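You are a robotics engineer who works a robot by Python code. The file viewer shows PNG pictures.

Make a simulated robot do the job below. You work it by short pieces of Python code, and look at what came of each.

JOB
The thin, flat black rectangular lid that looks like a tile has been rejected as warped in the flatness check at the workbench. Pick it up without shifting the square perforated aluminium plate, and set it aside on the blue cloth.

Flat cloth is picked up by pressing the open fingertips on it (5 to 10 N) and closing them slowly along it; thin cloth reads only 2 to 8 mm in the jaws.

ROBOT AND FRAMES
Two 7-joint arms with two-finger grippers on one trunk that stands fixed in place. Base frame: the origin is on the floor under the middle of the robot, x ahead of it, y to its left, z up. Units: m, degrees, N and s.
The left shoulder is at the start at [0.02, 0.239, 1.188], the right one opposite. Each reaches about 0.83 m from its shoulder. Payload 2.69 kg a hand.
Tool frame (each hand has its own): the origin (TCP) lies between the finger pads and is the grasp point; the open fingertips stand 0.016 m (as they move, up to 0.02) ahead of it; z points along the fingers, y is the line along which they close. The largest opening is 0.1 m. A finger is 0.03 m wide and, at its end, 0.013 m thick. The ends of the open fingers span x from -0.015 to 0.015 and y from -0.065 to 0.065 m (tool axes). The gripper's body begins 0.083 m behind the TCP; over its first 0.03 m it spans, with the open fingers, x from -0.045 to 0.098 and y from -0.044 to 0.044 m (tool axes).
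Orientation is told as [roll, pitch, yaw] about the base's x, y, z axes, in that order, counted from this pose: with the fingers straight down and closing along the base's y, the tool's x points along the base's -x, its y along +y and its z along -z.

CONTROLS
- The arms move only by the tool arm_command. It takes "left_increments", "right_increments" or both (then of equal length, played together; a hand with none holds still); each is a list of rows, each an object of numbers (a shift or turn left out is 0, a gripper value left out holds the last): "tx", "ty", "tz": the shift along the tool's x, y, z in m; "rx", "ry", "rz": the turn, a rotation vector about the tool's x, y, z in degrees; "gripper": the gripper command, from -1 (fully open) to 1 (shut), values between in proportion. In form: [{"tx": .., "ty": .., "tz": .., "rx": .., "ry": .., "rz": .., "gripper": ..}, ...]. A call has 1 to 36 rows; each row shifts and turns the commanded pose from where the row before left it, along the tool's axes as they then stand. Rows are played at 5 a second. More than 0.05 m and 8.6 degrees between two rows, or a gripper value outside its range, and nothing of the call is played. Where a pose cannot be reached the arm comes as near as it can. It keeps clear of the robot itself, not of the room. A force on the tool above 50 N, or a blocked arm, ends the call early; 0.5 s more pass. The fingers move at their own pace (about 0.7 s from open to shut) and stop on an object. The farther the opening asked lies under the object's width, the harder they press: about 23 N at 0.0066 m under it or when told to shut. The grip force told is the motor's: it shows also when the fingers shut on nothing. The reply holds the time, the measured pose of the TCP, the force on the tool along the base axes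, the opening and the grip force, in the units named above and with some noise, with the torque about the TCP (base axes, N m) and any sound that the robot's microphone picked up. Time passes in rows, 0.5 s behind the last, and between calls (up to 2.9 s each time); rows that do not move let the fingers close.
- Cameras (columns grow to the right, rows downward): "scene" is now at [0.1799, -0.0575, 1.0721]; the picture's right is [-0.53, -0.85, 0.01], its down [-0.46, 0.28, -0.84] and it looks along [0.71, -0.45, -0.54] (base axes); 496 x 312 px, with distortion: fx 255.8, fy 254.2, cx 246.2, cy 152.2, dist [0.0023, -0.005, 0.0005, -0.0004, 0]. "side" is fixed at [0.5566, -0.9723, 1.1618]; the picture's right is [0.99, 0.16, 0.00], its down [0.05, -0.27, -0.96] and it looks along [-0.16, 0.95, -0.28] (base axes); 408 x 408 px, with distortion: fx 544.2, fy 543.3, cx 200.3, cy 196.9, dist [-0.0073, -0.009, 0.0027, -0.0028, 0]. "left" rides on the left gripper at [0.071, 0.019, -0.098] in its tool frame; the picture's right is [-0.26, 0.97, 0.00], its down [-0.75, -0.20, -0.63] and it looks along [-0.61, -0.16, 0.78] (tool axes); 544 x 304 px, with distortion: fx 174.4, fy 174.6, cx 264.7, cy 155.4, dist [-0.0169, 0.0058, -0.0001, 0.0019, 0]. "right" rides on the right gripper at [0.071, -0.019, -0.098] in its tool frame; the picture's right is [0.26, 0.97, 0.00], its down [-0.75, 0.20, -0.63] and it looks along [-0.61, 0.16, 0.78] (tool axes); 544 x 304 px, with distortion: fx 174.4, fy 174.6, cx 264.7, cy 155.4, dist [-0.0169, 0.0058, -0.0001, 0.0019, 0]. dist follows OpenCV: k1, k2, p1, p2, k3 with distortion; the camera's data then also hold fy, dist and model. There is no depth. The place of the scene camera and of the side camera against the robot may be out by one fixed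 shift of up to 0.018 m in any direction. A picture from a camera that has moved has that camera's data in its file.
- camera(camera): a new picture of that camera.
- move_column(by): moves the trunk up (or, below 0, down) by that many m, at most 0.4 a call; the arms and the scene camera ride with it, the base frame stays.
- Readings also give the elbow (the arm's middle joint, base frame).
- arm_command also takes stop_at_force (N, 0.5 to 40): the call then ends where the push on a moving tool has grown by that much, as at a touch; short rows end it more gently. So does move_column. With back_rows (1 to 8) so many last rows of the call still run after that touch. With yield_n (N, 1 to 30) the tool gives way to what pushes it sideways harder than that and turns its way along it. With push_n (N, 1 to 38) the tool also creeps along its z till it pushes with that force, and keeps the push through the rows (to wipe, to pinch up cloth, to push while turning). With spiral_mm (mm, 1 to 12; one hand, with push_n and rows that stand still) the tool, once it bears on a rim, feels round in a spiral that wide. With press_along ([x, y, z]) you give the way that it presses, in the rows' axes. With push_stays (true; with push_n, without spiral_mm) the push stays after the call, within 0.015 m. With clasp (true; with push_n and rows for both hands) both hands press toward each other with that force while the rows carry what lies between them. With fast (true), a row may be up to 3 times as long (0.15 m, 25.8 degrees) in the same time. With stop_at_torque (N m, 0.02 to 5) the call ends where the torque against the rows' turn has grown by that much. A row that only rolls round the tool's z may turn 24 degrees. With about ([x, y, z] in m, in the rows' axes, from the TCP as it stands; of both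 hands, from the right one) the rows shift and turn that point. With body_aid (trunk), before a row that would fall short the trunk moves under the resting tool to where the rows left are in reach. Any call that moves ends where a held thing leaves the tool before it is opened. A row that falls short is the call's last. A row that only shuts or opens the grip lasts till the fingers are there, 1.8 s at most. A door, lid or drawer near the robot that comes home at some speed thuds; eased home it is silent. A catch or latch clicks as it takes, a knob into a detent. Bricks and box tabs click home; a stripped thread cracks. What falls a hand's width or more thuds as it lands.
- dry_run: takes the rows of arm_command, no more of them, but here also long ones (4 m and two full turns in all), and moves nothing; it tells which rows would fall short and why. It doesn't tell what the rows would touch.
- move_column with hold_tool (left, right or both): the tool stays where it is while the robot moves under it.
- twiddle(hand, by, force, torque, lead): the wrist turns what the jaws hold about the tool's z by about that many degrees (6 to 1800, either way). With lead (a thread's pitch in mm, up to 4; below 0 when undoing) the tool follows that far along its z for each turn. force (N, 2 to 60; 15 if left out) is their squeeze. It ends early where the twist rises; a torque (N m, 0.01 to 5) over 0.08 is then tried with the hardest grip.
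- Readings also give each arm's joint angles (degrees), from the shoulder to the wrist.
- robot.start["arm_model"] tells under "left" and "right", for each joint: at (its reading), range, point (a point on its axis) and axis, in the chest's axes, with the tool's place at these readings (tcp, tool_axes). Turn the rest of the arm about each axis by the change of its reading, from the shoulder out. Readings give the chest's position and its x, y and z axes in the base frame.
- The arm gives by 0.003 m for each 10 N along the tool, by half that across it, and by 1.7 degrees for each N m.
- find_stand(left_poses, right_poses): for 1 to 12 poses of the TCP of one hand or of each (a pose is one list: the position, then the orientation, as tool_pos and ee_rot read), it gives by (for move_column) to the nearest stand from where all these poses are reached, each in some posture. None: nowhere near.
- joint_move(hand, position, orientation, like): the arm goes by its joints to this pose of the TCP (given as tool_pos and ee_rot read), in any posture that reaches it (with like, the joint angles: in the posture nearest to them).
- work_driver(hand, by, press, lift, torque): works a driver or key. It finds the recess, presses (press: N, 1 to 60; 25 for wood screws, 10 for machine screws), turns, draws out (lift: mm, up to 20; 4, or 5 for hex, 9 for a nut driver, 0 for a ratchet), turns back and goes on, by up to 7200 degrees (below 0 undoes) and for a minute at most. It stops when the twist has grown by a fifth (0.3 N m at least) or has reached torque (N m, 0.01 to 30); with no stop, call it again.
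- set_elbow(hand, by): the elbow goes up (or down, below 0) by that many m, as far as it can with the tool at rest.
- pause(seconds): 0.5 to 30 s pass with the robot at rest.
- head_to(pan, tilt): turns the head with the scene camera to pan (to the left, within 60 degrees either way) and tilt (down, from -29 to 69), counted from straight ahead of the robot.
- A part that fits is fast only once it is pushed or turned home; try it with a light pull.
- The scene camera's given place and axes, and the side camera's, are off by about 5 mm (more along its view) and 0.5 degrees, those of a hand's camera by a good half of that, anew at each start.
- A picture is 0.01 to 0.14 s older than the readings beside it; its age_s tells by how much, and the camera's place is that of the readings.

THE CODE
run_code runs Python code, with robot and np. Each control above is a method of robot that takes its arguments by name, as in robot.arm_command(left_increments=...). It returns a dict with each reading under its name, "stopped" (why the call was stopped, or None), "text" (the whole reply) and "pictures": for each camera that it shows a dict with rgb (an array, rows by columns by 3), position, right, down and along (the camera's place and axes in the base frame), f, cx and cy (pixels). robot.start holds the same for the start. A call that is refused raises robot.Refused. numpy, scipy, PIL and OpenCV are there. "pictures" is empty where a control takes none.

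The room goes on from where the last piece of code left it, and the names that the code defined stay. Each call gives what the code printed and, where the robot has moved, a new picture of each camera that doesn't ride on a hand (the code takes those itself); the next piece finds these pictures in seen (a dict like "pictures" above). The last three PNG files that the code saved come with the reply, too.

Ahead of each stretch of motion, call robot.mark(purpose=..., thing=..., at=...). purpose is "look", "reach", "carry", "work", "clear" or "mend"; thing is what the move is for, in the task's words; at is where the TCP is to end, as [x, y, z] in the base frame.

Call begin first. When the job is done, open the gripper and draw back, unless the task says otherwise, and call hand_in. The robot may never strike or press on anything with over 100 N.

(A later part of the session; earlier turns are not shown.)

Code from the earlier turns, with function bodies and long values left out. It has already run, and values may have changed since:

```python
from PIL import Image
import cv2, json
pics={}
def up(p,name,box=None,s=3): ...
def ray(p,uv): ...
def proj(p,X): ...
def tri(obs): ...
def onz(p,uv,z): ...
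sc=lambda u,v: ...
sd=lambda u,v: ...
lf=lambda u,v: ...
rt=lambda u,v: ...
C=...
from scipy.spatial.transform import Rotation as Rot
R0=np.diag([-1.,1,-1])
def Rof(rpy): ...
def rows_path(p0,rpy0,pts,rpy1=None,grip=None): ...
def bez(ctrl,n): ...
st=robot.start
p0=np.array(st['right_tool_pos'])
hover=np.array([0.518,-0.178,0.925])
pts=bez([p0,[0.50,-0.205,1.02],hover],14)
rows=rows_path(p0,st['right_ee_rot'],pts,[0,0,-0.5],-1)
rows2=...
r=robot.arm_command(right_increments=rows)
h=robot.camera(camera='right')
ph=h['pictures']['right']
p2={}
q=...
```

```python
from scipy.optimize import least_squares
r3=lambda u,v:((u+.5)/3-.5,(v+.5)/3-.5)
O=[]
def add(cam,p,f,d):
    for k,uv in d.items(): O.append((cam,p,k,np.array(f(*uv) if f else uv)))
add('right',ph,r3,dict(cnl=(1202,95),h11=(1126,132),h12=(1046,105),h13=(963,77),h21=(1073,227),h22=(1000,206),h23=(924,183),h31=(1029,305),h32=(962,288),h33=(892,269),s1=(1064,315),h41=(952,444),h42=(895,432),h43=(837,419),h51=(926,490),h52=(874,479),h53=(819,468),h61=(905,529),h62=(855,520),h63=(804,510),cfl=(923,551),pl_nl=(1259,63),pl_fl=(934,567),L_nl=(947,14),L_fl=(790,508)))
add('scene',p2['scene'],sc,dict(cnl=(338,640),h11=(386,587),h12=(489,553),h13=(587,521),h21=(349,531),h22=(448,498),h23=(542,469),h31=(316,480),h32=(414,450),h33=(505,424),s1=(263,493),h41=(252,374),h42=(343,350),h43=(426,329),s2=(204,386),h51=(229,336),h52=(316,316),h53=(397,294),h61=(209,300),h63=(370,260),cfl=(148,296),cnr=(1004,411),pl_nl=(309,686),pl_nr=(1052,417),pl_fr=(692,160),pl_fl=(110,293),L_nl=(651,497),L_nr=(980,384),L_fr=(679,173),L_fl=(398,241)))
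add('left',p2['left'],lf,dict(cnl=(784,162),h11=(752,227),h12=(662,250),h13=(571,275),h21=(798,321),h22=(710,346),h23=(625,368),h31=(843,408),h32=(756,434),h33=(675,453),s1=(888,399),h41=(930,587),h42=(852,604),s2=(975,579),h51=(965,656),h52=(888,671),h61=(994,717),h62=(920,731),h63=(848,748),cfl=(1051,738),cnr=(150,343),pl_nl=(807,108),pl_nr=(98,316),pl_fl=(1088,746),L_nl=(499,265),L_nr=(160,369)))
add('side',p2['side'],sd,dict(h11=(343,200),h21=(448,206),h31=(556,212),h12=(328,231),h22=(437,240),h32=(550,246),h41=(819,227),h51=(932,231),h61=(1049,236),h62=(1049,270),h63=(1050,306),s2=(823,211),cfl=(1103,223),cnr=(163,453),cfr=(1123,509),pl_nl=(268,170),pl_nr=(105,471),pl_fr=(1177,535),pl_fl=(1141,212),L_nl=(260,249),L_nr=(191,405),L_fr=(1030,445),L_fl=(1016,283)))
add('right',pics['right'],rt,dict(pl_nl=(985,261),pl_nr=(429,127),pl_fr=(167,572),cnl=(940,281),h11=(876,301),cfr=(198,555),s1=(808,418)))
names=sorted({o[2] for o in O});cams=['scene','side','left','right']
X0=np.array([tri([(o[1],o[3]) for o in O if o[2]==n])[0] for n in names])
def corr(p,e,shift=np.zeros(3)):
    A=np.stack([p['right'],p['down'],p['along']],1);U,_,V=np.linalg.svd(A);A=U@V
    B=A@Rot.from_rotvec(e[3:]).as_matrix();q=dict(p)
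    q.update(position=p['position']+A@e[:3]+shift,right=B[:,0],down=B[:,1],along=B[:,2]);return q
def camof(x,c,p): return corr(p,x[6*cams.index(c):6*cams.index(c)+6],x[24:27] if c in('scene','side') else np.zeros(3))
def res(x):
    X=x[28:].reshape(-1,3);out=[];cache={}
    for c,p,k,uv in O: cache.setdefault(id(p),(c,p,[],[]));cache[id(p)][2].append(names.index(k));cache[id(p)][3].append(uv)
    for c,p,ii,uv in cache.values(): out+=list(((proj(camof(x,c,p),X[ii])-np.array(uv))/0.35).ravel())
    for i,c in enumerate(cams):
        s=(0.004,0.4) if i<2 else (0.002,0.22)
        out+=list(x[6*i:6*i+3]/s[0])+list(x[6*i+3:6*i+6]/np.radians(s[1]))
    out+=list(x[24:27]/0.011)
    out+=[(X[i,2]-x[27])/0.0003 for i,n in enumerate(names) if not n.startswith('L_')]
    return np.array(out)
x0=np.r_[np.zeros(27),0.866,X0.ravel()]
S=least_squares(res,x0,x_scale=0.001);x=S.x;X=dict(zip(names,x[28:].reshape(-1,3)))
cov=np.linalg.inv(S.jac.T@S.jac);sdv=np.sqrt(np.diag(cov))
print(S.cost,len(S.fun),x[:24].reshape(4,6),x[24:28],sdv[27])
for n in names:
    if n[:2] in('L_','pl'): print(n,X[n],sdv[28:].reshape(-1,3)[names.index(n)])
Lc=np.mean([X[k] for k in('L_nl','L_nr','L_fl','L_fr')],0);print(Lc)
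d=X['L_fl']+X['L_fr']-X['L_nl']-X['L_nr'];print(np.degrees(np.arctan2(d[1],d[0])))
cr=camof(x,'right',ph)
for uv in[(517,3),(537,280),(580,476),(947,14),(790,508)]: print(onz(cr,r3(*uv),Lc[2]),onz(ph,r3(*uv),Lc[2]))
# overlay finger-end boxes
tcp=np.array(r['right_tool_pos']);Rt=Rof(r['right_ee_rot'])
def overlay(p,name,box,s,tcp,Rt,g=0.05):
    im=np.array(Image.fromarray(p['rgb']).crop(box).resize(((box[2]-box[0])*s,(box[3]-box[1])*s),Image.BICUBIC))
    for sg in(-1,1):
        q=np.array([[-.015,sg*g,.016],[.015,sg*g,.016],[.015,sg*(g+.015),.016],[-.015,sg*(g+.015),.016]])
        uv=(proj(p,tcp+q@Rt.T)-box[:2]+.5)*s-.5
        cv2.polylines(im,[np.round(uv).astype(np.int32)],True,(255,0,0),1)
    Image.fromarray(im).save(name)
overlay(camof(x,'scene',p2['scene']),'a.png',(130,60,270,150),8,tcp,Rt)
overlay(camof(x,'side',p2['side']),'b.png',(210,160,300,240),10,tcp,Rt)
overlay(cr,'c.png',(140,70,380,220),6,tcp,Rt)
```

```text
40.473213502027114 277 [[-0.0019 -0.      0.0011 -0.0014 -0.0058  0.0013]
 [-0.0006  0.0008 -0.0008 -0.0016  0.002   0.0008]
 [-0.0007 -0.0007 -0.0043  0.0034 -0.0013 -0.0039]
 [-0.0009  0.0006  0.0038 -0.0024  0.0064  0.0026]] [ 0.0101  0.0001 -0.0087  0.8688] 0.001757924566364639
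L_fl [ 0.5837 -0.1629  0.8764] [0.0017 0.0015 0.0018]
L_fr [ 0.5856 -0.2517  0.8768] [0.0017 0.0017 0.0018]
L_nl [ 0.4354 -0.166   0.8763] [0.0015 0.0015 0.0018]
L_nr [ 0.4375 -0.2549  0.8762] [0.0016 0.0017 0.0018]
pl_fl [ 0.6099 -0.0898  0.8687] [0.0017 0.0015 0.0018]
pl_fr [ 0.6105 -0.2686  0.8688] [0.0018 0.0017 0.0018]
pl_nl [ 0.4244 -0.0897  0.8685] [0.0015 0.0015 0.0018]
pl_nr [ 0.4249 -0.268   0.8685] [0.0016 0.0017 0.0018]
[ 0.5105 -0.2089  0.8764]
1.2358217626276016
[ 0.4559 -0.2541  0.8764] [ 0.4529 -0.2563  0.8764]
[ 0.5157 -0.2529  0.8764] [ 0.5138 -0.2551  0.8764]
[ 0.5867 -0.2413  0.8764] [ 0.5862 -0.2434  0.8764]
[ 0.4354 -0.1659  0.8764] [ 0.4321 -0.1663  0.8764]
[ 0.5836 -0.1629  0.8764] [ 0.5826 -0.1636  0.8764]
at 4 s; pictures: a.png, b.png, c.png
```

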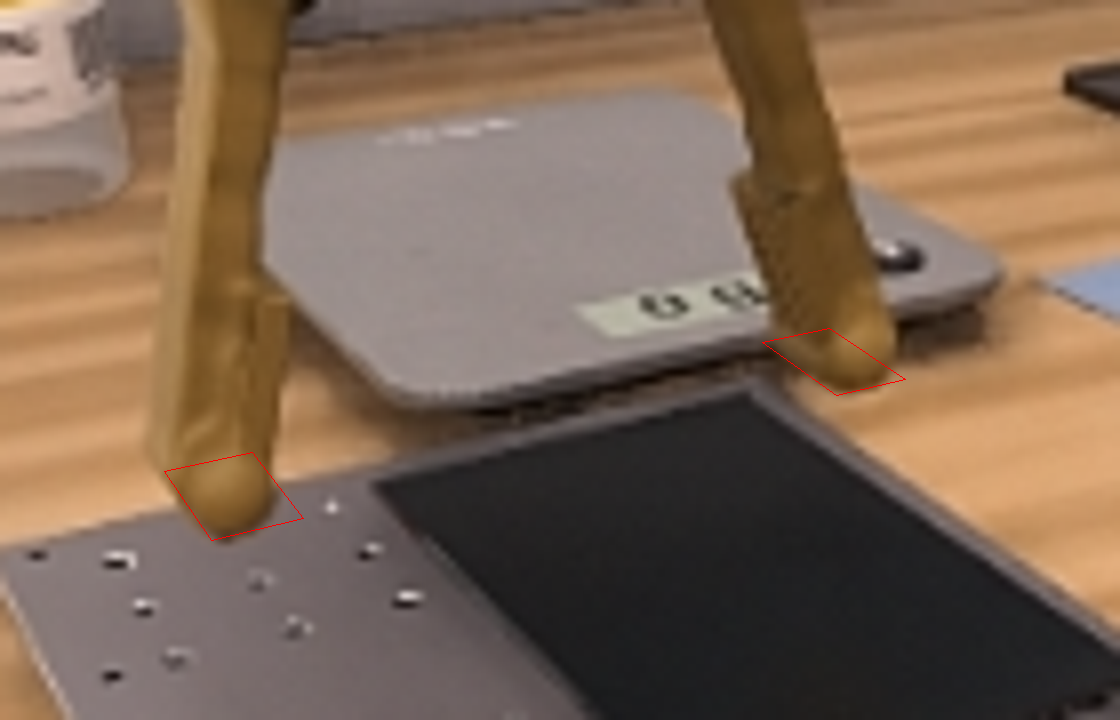

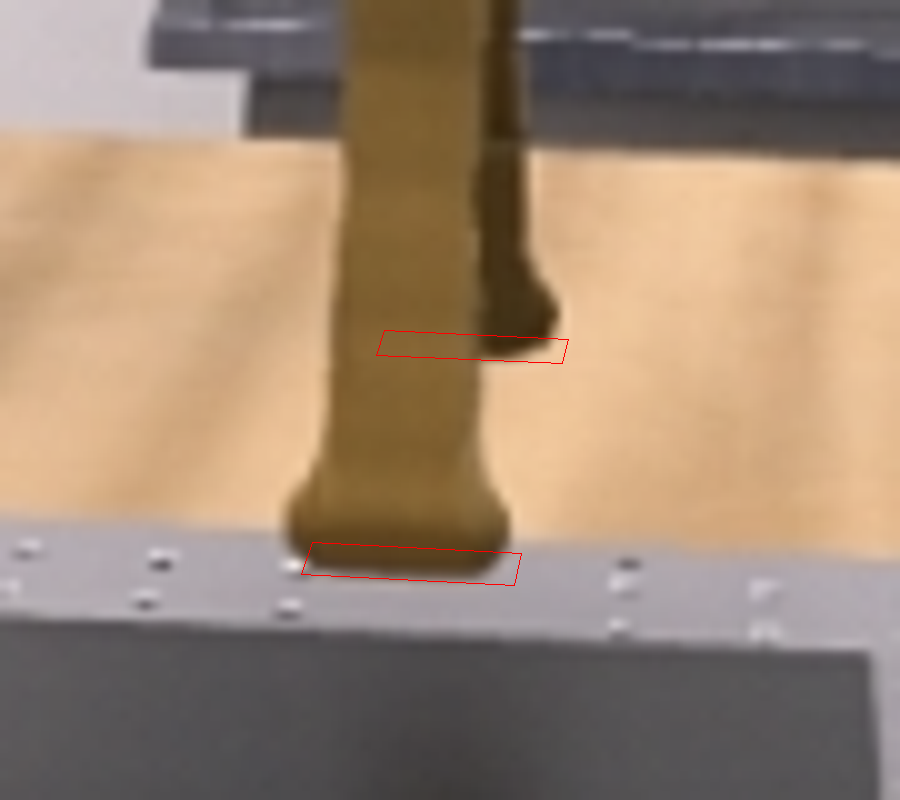

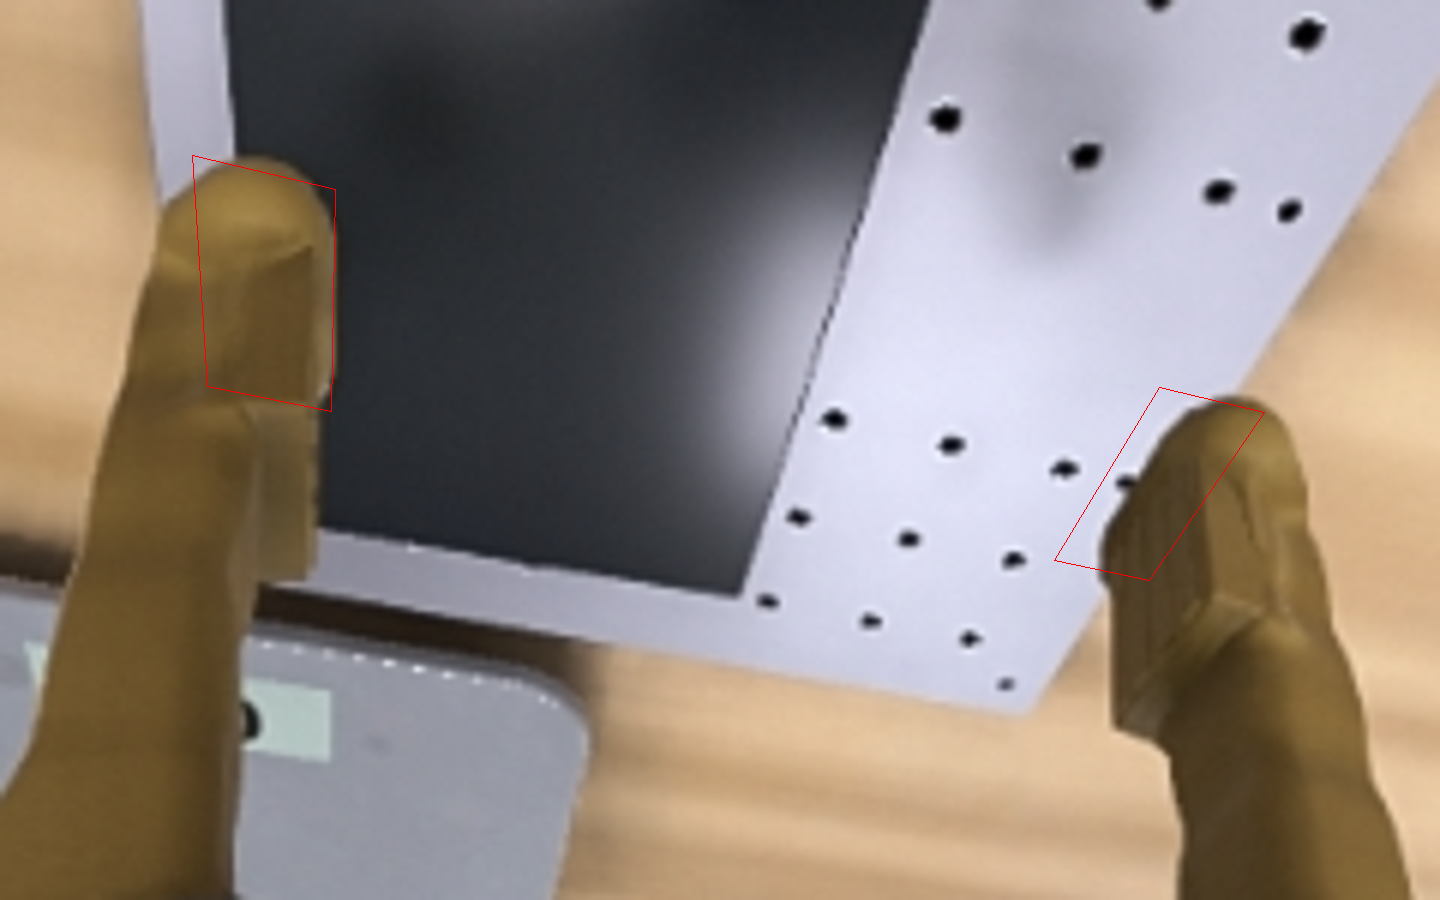

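```python
robot.mark(purpose='reach',thing='the thin black rectangular lid',at=[0.512,-0.2095,0.886])
p0=np.array([0.518,-0.1785,0.926]);tg=np.array([0.512,-0.2095,0.899])
r=robot.arm_command(right_increments=rows_path(p0,[-0.05,-0.1,-0.55],bez([p0,[0.512,-0.2095,0.92],tg],6),[0,0,1.2],-1))
def show(r): print({k:v for k,v in r.items() if k in('stopped','time_s') or 'sound' in k or (k.startswith('right_') and 'joint' not in k)})
show(r)
p3={c:robot.camera(camera=c)['pictures'][c] for c in cams}
tcp=np.array(r['right_tool_pos']);Rt=Rof(r['right_ee_rot'])
overlay(camof(x,'scene',p3['scene']),'a.png',(150,85,290,175),8,tcp,Rt)
overlay(camof(x,'side',p3['side']),'b.png',(180,180,320,270),8,tcp,Rt)
up(p3['right'],'c.png',None,3);print(p3['right']['position'])
```

```text
{'stopped': None, 'time_s': 5.7, 'right_tool_pos': [0.5115, -0.2108, 0.9], 'right_ee_rot': [-0.1, 0.0, 0.9], 'right_ft_force': [0.2, -0.2, 0.2], 'right_torque': [0.01, 0.01, 0.0], 'right_finger_gap': 0.0999, 'right_grasp_force': 0.1, 'right_elbow': [0.3005, -0.2176, 1.3442]}
[ 0.4407 -0.2298  0.9993]
at 6 s; pictures: scene, side, a.png, b.png, c.png
```

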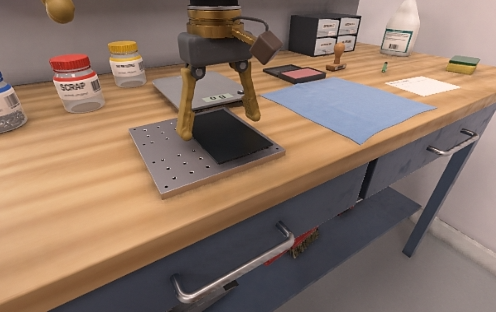

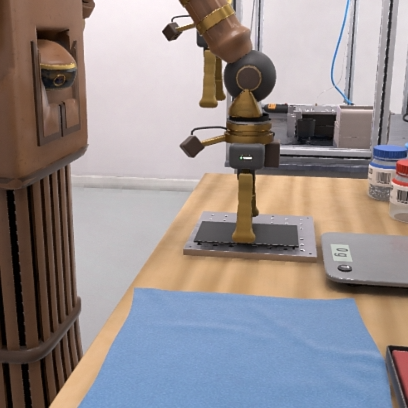

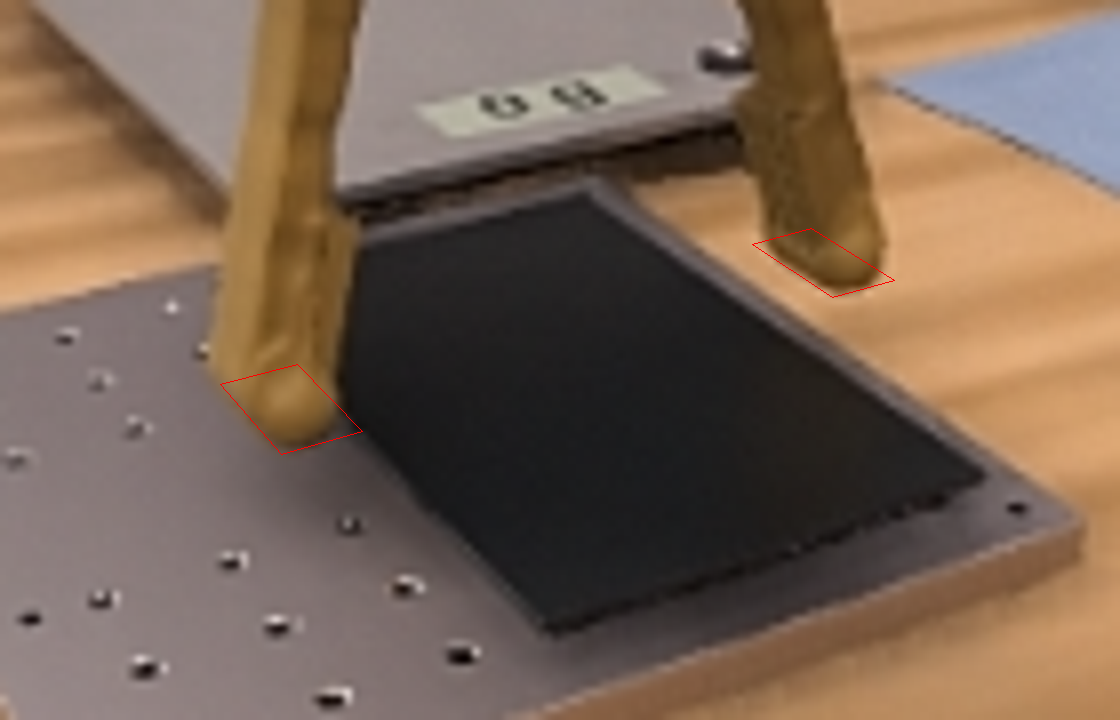

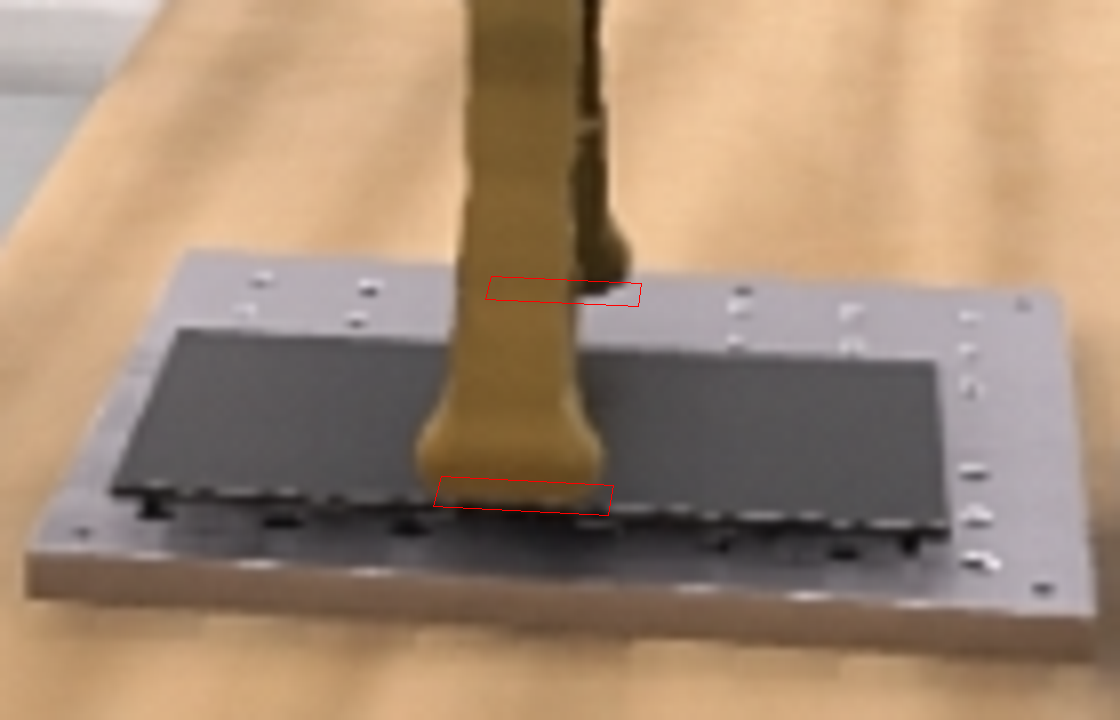

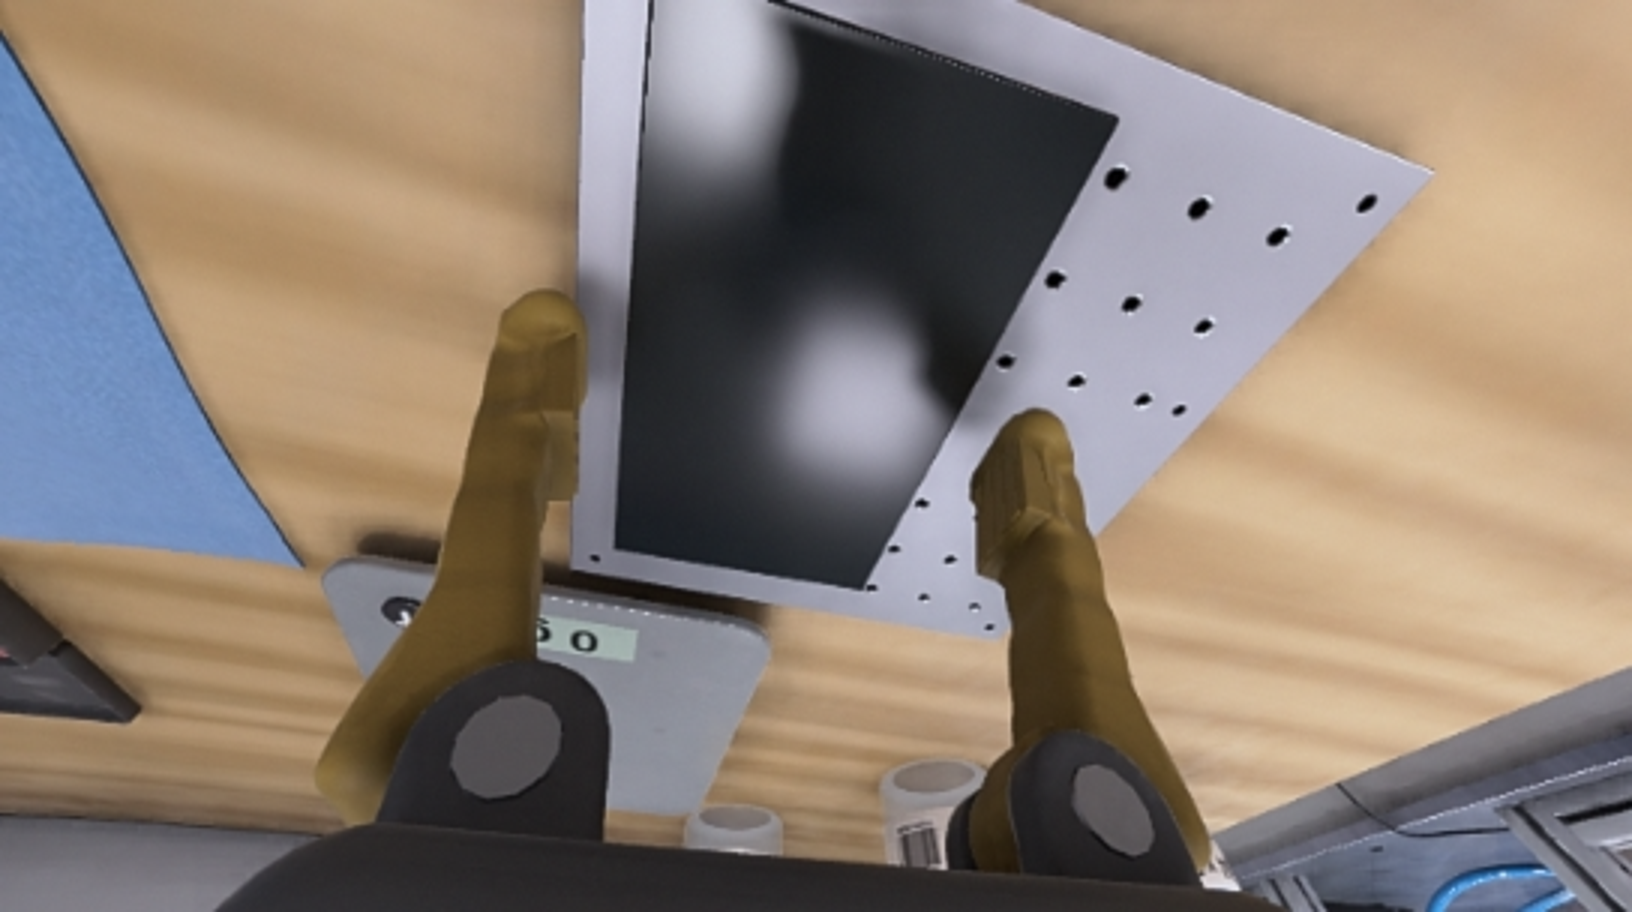

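```python
add('right',p3['right'],r3,dict(cnl=(1366,203),h11=(1277,236),h12=(1199,208),h13=(1116,177),h21=(1203,326),h22=(1131,303),h23=(1055,279),h31=(1143,399),h32=(1076,381),h33=(1005,361),s1=(1178,409),h43=(921,503),h52=(950,559),h53=(894,548),h61=(974,606),h62=(924,597),h63=(871,587),cfl=(989,627),cfr=(595,557),pl_nl=(1433,172),pl_fr=(570,569),L_nl=(1119,120),L_fl=(863,590),L_fr=(615,548)))
S=least_squares(res,x,x_scale=0.001);x=S.x;X=dict(zip(names,x[28:].reshape(-1,3)))
sdv=np.sqrt(np.diag(np.linalg.inv(S.jac.T@S.jac)))
print(S.cost,len(S.fun),x[:24].reshape(4,6),x[24:28],sdv[27])
for n in names:
    if n[:2] in('L_','pl'): print(n,X[n],Rt.T@(X[n]-tcp))
Lc=np.mean([X[k] for k in('L_nl','L_nr','L_fl','L_fr')],0);print(Lc)
d=X['L_fl']+X['L_fr']-X['L_nl']-X['L_nr'];print(np.degrees(np.arctan2(d[1],d[0])))
# table height from plate's lower corners
print(tri([(camof(x,'scene',pics['scene']),sc(1050,449)),(camof(x,'side',pics['side']),sd(106,516))]))
for k,(a,b,c) in C.items(): print(k,onz(camof(x,'scene',pics['scene']),a,0.861))
```

```text
161.8836148355558 325 [[ 0.0036  0.0039  0.0009  0.0024 -0.021  -0.0048]
 [ 0.006  -0.0032  0.0015 -0.0057 -0.011  -0.0046]
 [ 0.004  -0.0003 -0.0039  0.0037  0.0105 -0.0098]
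 [ 0.0084  0.0022  0.0073 -0.0168  0.0031 -0.0099]] [ 0.0186  0.0064 -0.008   0.8695] 0.0015485272157040517
L_fl [ 0.5872 -0.1527  0.8774] [-0.0766  0.057   0.0225]
L_fr [ 0.5906 -0.2408  0.8777] [-0.0786 -0.0312  0.0223]
L_nl [ 0.4393 -0.1579  0.8769] [0.0714 0.0541 0.023 ]
L_nr [ 0.4424 -0.246   0.8768] [ 0.0697 -0.0341  0.0232]
pl_fl [ 0.6124 -0.08    0.8694] [-0.103   0.1293  0.0303]
pl_fr [ 0.6164 -0.2575  0.8698] [-0.1041 -0.0483  0.0303]
pl_nl [ 0.4279 -0.083   0.8687] [0.0815 0.1292 0.0311]
pl_nr [ 0.4299 -0.2591  0.8691] [ 0.0824 -0.047   0.031 ]
[ 0.5149 -0.1993  0.8772]
2.0121110184219644
(array([ 0.4301, -0.2593,  0.8603]), [0.0004, 0.0004])
nl [ 0.3929 -0.376   0.861 ]
fl [ 0.6502 -0.3636  0.861 ]
nr [ 0.4095 -0.6279  0.861 ]
fr [ 0.6673 -0.6153  0.861 ]
at 6 s; pictures: none, as the robot has not moved
```

```python
hp=[ph,p3['right'],pics['right'],p2['left']];hid=[id(p) for p in hp];NX=28+3*len(names)
def cam2(x,c,p):
    q=camof(x,c,p)
    if id(p) in hid: i=hid.index(id(p));q=corr(q,x[NX+6*i:NX+6*i+6])
    return q
def res2(x):
    X=x[28:NX].reshape(-1,3);out=[];cache={}
    for c,p,k,uv in O: cache.setdefault(id(p),(c,p,[],[]));cache[id(p)][2].append(names.index(k));cache[id(p)][3].append(uv)
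    for c,p,ii,uv in cache.values(): out+=list(((proj(cam2(x,c,p),X[ii])-np.array(uv))/0.25).ravel())
    for i,c in enumerate(cams):
        s=(0.004,0.4) if i<2 else (0.002,0.22)
        out+=list(x[6*i:6*i+3]/s[0])+list(x[6*i+3:6*i+6]/np.radians(s[1]))
    out+=list(x[24:27]/0.011)
    out+=list((x[NX:].reshape(-1,6)/np.r_[[0.0007]*3,[np.radians(0.25)]*3]).ravel())
    out+=[(X[i,2]-x[27])/0.0003 for i,n in enumerate(names) if not n.startswith('L_')]
    return np.array(out)
S=least_squares(res2,np.r_[x0,np.zeros(24)],x_scale=0.001);x=S.x;X=dict(zip(names,x[28:NX].reshape(-1,3)))
print(S.cost,len(S.fun),x[:24].reshape(4,6),x[24:28],x[NX:].reshape(-1,6),sep='\n')
for n in names:
    if n[:2] in('L_','pl'): print(n,X[n],Rt.T@(X[n]-tcp))
Lc=np.mean([X[k] for k in('L_nl','L_nr','L_fl','L_fr')],0);print(Lc)
d=X['L_fl']+X['L_fr']-X['L_nl']-X['L_nr'];print(np.degrees(np.arctan2(d[1],d[0])))
e=[(np.linalg.norm(proj(cam2(x,c,p),X[k])[0]-uv),c,k) for c,p,k,uv in O];print(sorted(e)[-5:])
c3=cam2(x,'right',p3['right'])
# near ball ends of both fingertips, hand + scene
s8=lambda u,v:(150+(u+.5)/8-.5,85+(v+.5)/8-.5)
a=tri([(c3,r3(544,332)),(camof(x,'scene',p3['scene']),s8(853,257))]);b=tri([(c3,r3(1033,443)),(camof(x,'scene',p3['scene']),s8(298,407))])
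print(a,b,(a[0]+b[0])/2)
print(tri([(camof(x,'scene',pics['scene']),sc(1050,449)),(camof(x,'side',pics['side']),sd(106,516))]))
for k,(a,b,c) in C.items(): print(k,onz(camof(x,'scene',pics['scene']),a,0.861))
```

```text
74.11273538066918
349
[[-0.002   0.0008  0.002   0.0001 -0.005   0.0024]
 [-0.0009 -0.0004 -0.001  -0.0029  0.0017  0.0017]
 [-0.0012 -0.0004 -0.0033  0.0012 -0.0004 -0.0011]
 [ 0.0002  0.0005  0.0031 -0.0008  0.0007  0.0015]]
[ 0.0109  0.     -0.0086  0.869 ]
[[-0.0002  0.0005  0.0005 -0.0008 -0.0017 -0.0001]
 [-0.0002 -0.0009 -0.      0.0017  0.0004  0.0014]
 [ 0.0004  0.0005 -0.0001 -0.002   0.0022  0.0007]
 [-0.0002 -0.     -0.0004  0.0016 -0.0005 -0.0014]]
L_fl [ 0.584  -0.1633  0.8767] [-0.0732  0.0464  0.0232]
L_fr [ 0.5858 -0.2516  0.8769] [-0.0736 -0.0419  0.0232]
L_nl [ 0.4357 -0.166   0.8767] [0.0751 0.046  0.0233]
L_nr [ 0.4377 -0.2548  0.8764] [ 0.0745 -0.0428  0.0236]
pl_fl [ 0.6102 -0.0905  0.8688] [-0.1006  0.1188  0.031 ]
pl_fr [ 0.611  -0.2686  0.8691] [-0.0986 -0.0593  0.031 ]
pl_nl [ 0.4249 -0.09    0.8686] [0.0847 0.1222 0.0312]
pl_nr [ 0.4251 -0.2678  0.8686] [ 0.0873 -0.0556  0.0315]
[ 0.5108 -0.2089  0.8767]
1.1444271537229886
[(np.float64(0.5261870684791694), 'side', 'h31'), (np.float64(0.5320627051010453), 'scene', 'pl_nl'), (np.float64(0.6128284650500254), 'right', 'pl_nr'), (np.float64(0.6276879509599828), 'left', 'pl_fl'), (np.float64(0.7463690707485063), 'scene', 'L_nl')]
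(array([ 0.5043, -0.2697,  0.8882]), [0.0006, 0.0006]) (array([ 0.5   , -0.1512,  0.8907]), [0.0011, 0.0011]) [ 0.5022 -0.2104  0.8894]
(array([ 0.4251, -0.2678,  0.8599]), [0.0002, 0.0002])
nl [ 0.3852 -0.3843  0.861 ]
fl [ 0.6422 -0.375   0.861 ]
nr [ 0.3976 -0.6384  0.861 ]
fr [ 0.6553 -0.6278  0.861 ]
at 6 s; pictures: none, as the robot has not moved
```

```python
robot.mark(purpose='reach',thing='the thin black rectangular lid',at=[0.5115,-0.2093,0.885])
rows=[dict(ty=0.0005,tz=0.003,rz=-0.05)]*3+[dict(tz=0.002)]+[dict(tz=0.001)]*2+[dict(tz=0.0006)]*7
r=robot.arm_command(right_increments=rows,stop_at_force=2.0)
show(r)
p4={c:robot.camera(camera=c)['pictures'][c] for c in ['scene','side','right']}
up(p4['scene'],'a.png',(150,85,290,175),8);up(p4['side'],'b.png',(180,180,320,270),8);up(p4['right'],'c.png',None,3)
```

```text
{'stopped': "stopped in row 10 (right hand): the force on the tool changed by as much as was asked; the commanded pose now lies on the row's line, as far along as the tool got", 'time_s': 8.2, 'right_tool_pos': [0.5119, -0.2081, 0.8871], 'right_ee_rot': [0.0, 0.1, 1.4], 'right_ft_force': [0.2, -0.2, 0.6], 'right_torque': [0.0, -0.02, -0.01], 'right_finger_gap': 0.0999, 'right_grasp_force': 0.2, 'right_elbow': [0.3089, -0.2168, 1.3355]}
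at 8 s; pictures: scene, side, a.png, b.png, c.png
```

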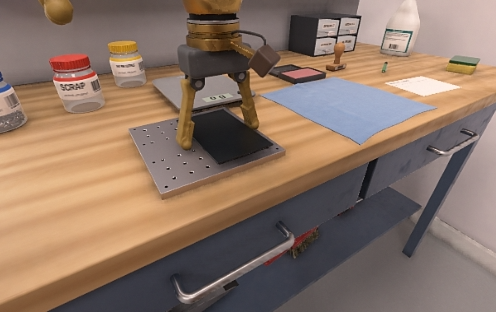

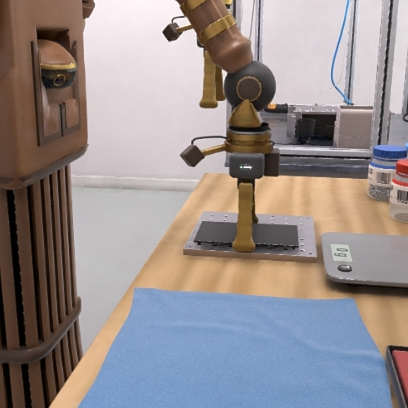

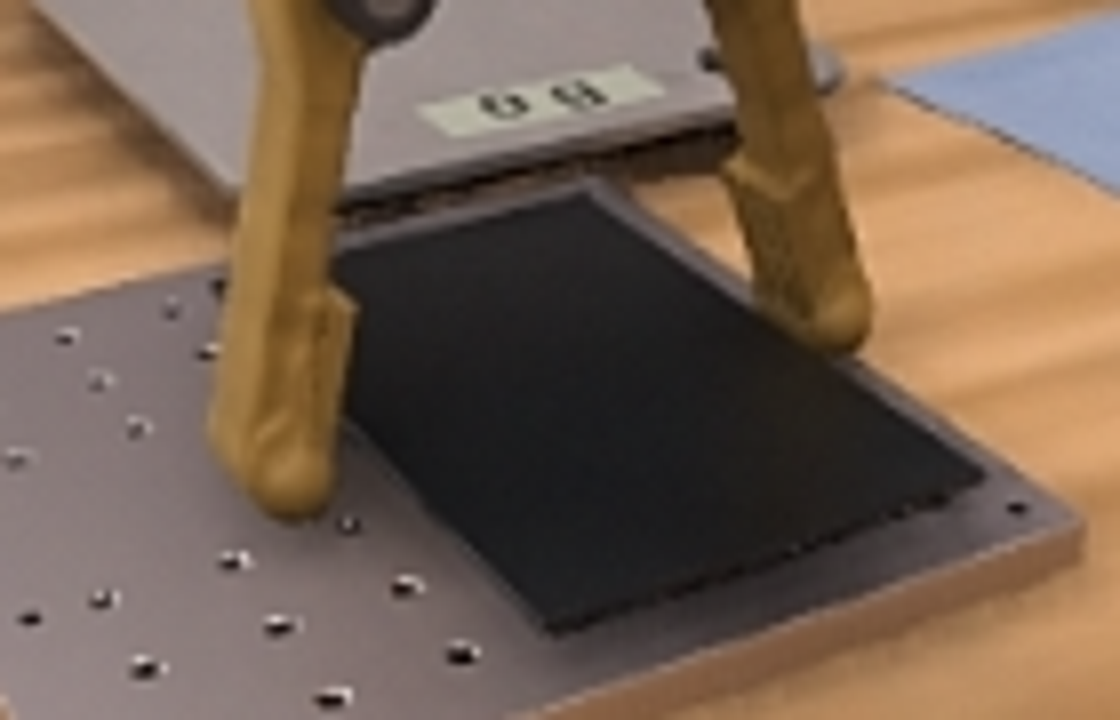

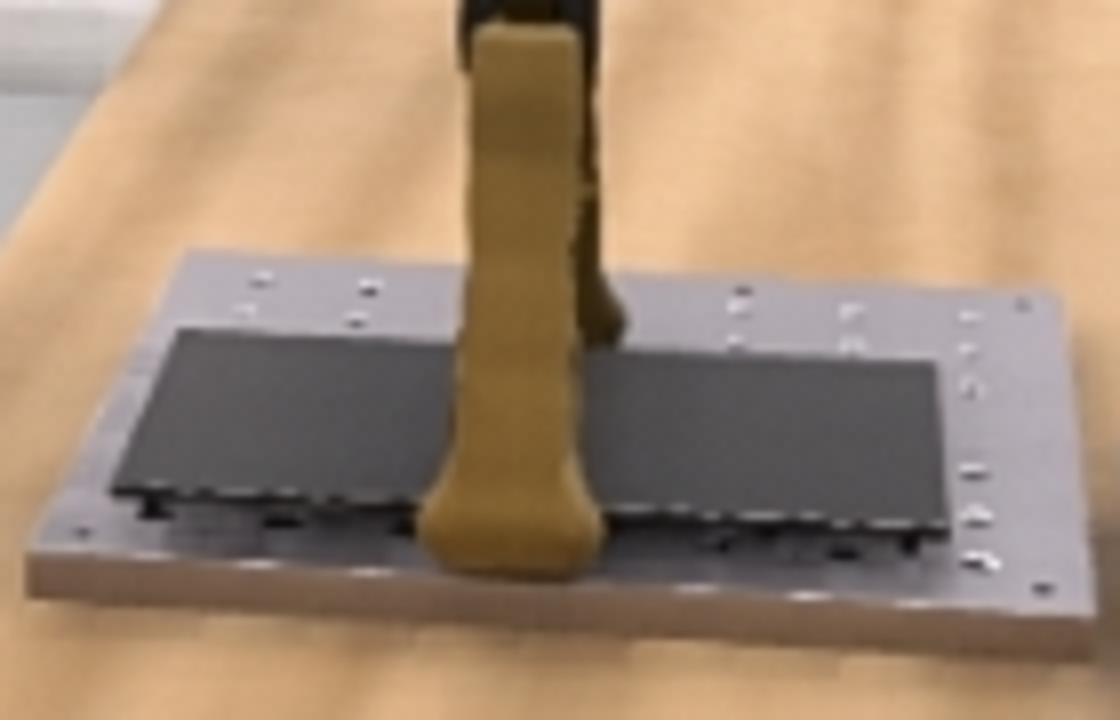

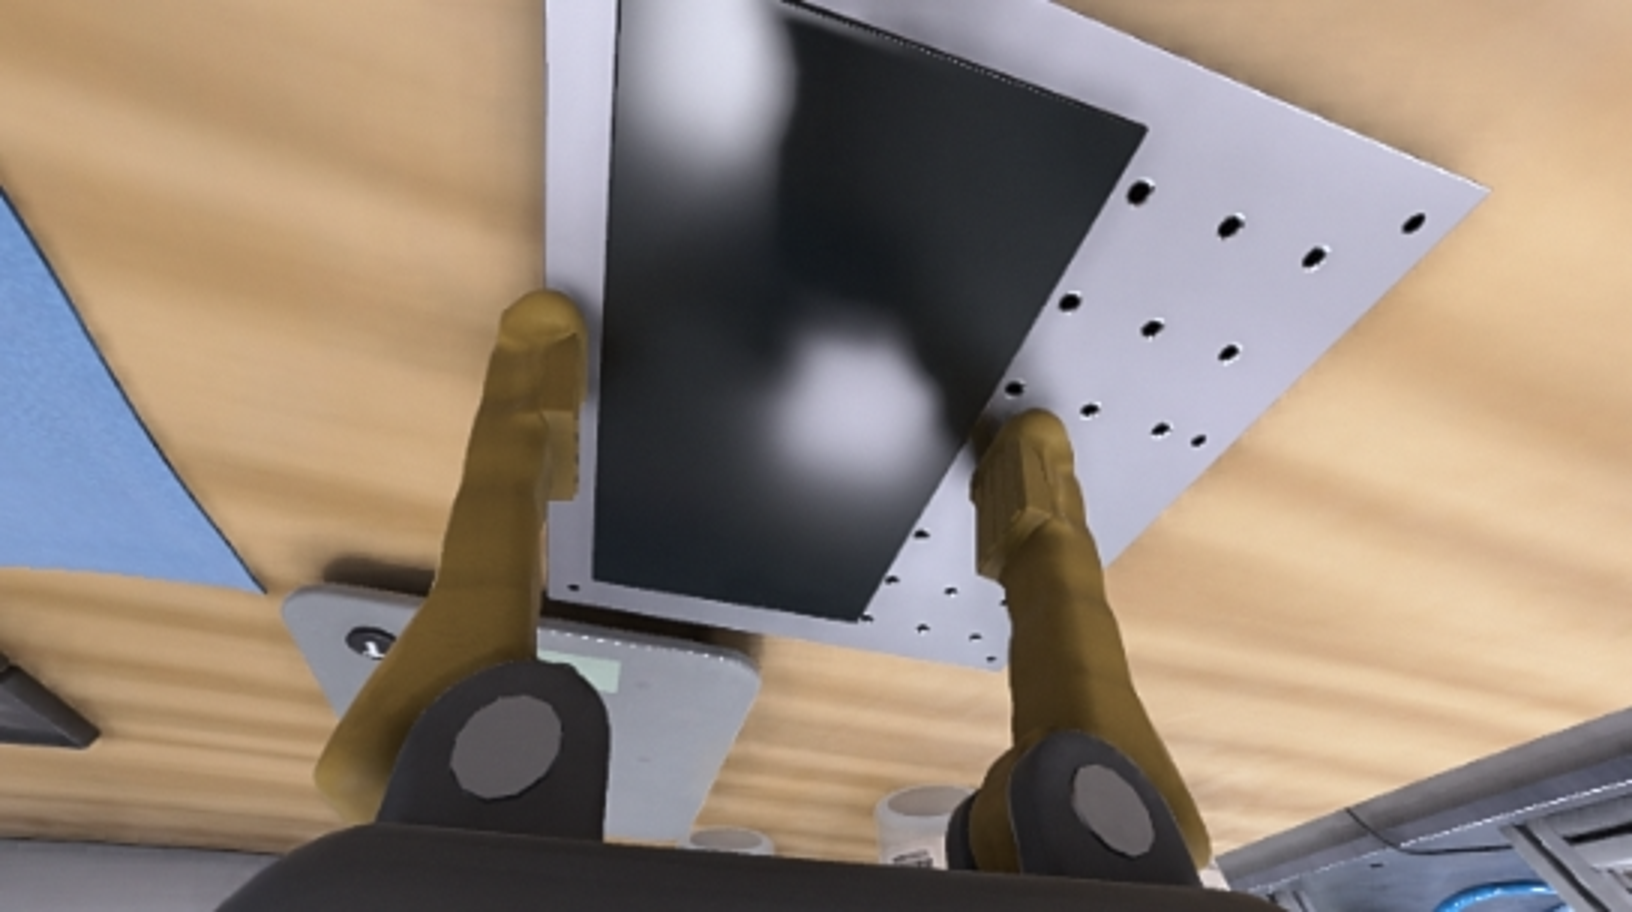

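```python
g=lambda w:1-w/0.05
robot.mark(purpose='reach',thing='the thin black rectangular lid',at=[0.512,-0.2085,0.888])
rows=[dict(tz=-0.0006,ty=-0.0002,gripper=g(0.096)),dict(tz=-0.0002,ty=-0.0002,gripper=g(0.092)),dict(gripper=g(0.088)),dict(gripper=g(0.083)),dict(),dict()]
r=robot.arm_command(right_increments=rows)
show(r)
p5={c:robot.camera(camera=c)['pictures'][c] for c in ['scene','side','right']}
up(p5['scene'],'a.png',(150,85,290,175),8);up(p5['side'],'b.png',(180,180,320,270),8);up(p5['right'],'c.png',None,3)
```

```text
{'stopped': None, 'time_s': 10.1, 'right_tool_pos': [0.5102, -0.2084, 0.8879], 'right_ee_rot': [0.0, 0.0, 1.4], 'right_ft_force': [1.0, -0.7, 2.4], 'right_mean force': [0.84, -0.49, 2.75], 'right_torque': [0.05, 0.03, -0.02], 'right_finger_gap': 0.0887, 'right_grasp_force': 14.1, 'right_elbow': [0.3071, -0.215, 1.3348]}
at 10 s; pictures: scene, side, a.png, b.png, c.png
```

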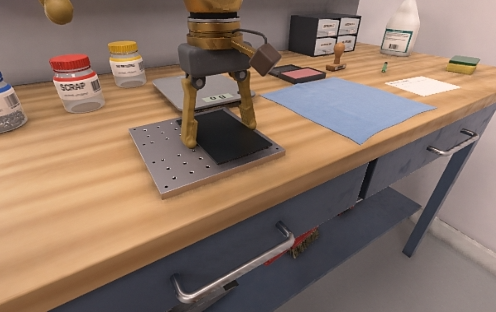

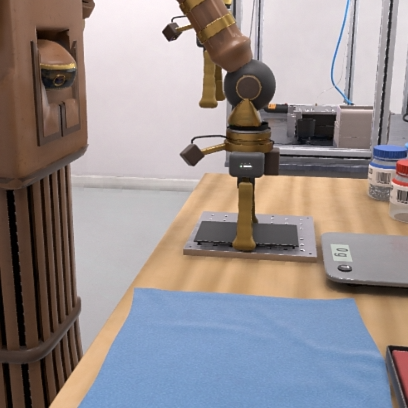

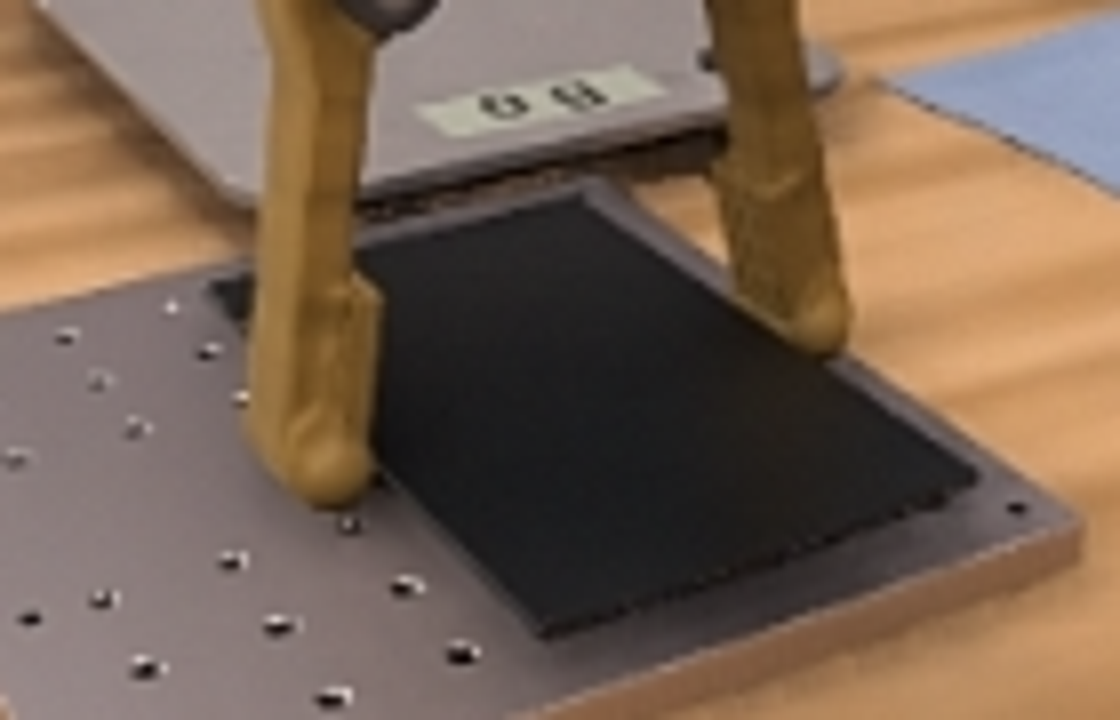

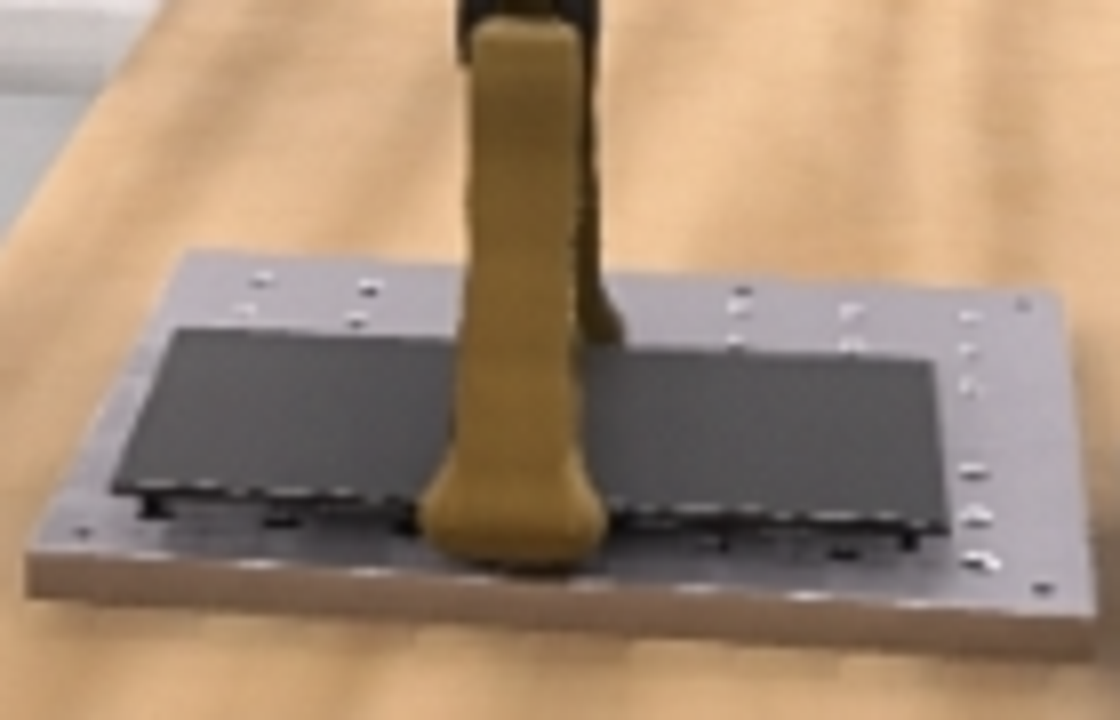

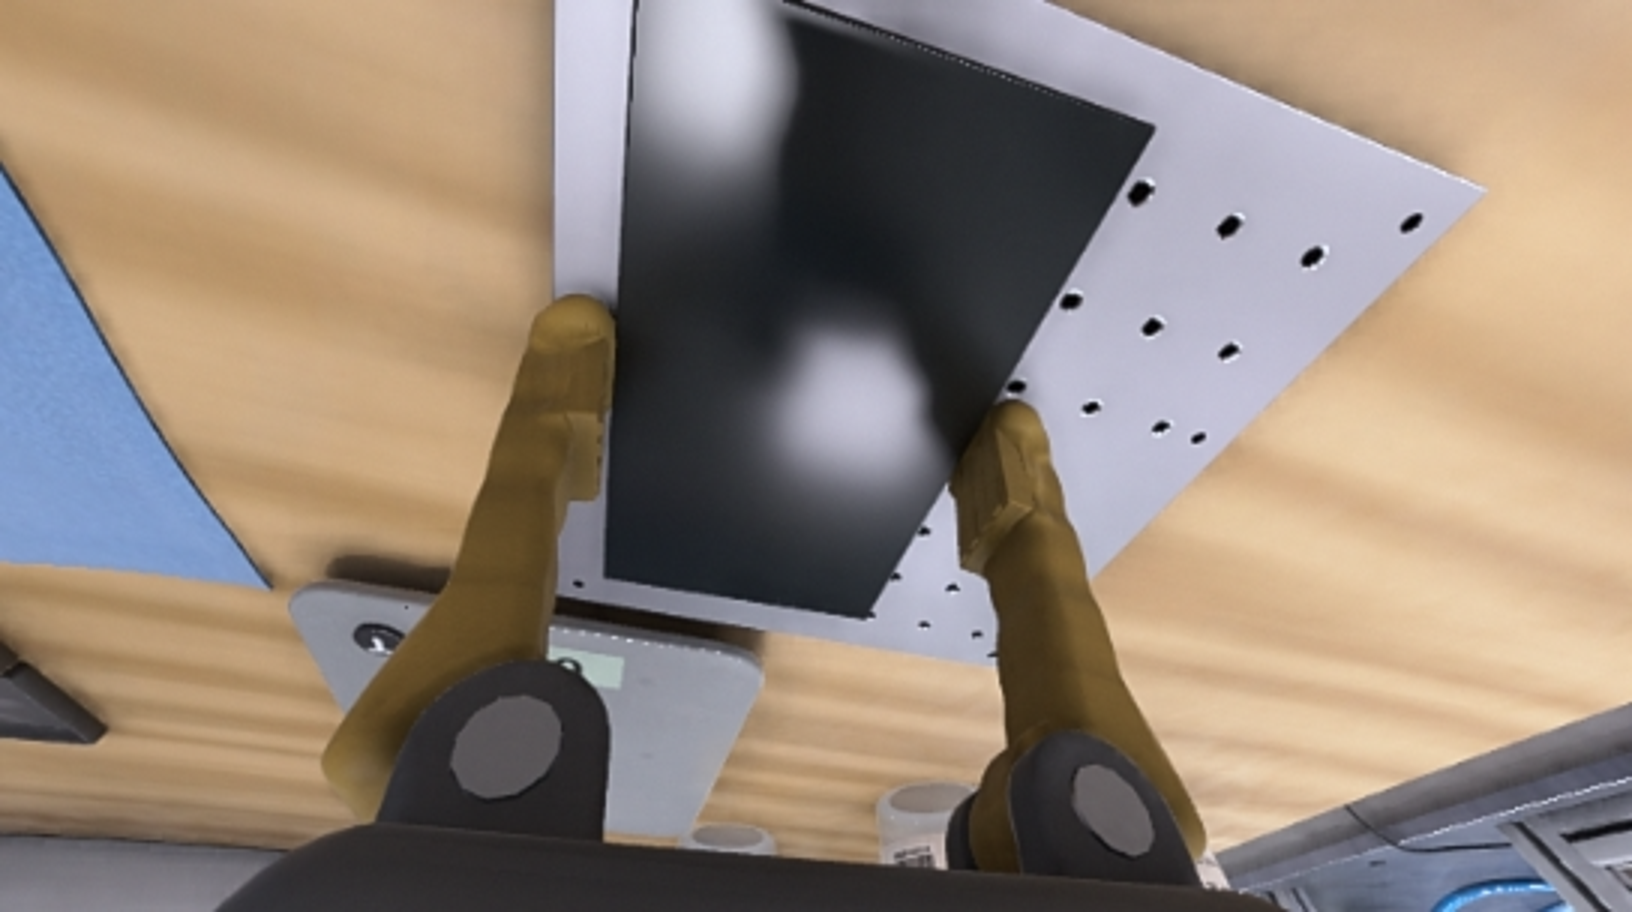

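```python
robot.mark(purpose='carry',thing='the thin black rectangular lid',at=[0.52,-0.505,0.88])
r=robot.arm_command(right_increments=[dict(tz=-d) for d in(0.002,0.004,0.007,0.009,0.008)])
show(r)
p6={c:robot.camera(camera=c)['pictures'][c] for c in ['scene','side','right']}
up(p6['scene'],'a.png',(110,70,310,200),6);up(p6['side'],'b.png',(180,180,320,270),8);up(p6['right'],'c.png',None,3)
```

```text
{'stopped': None, 'time_s': 11.6, 'right_tool_pos': [0.5109, -0.2087, 0.9179], 'right_ee_rot': [0.0, 0.1, 1.4], 'right_ft_force': [0.1, 0.3, -1.2], 'right_torque': [-0.03, -0.02, -0.01], 'right_finger_gap': 0.0887, 'right_grasp_force': 13.9, 'right_elbow': [0.2944, -0.2167, 1.3564]}
at 12 s; pictures: scene, side, a.png, b.png, c.png
```

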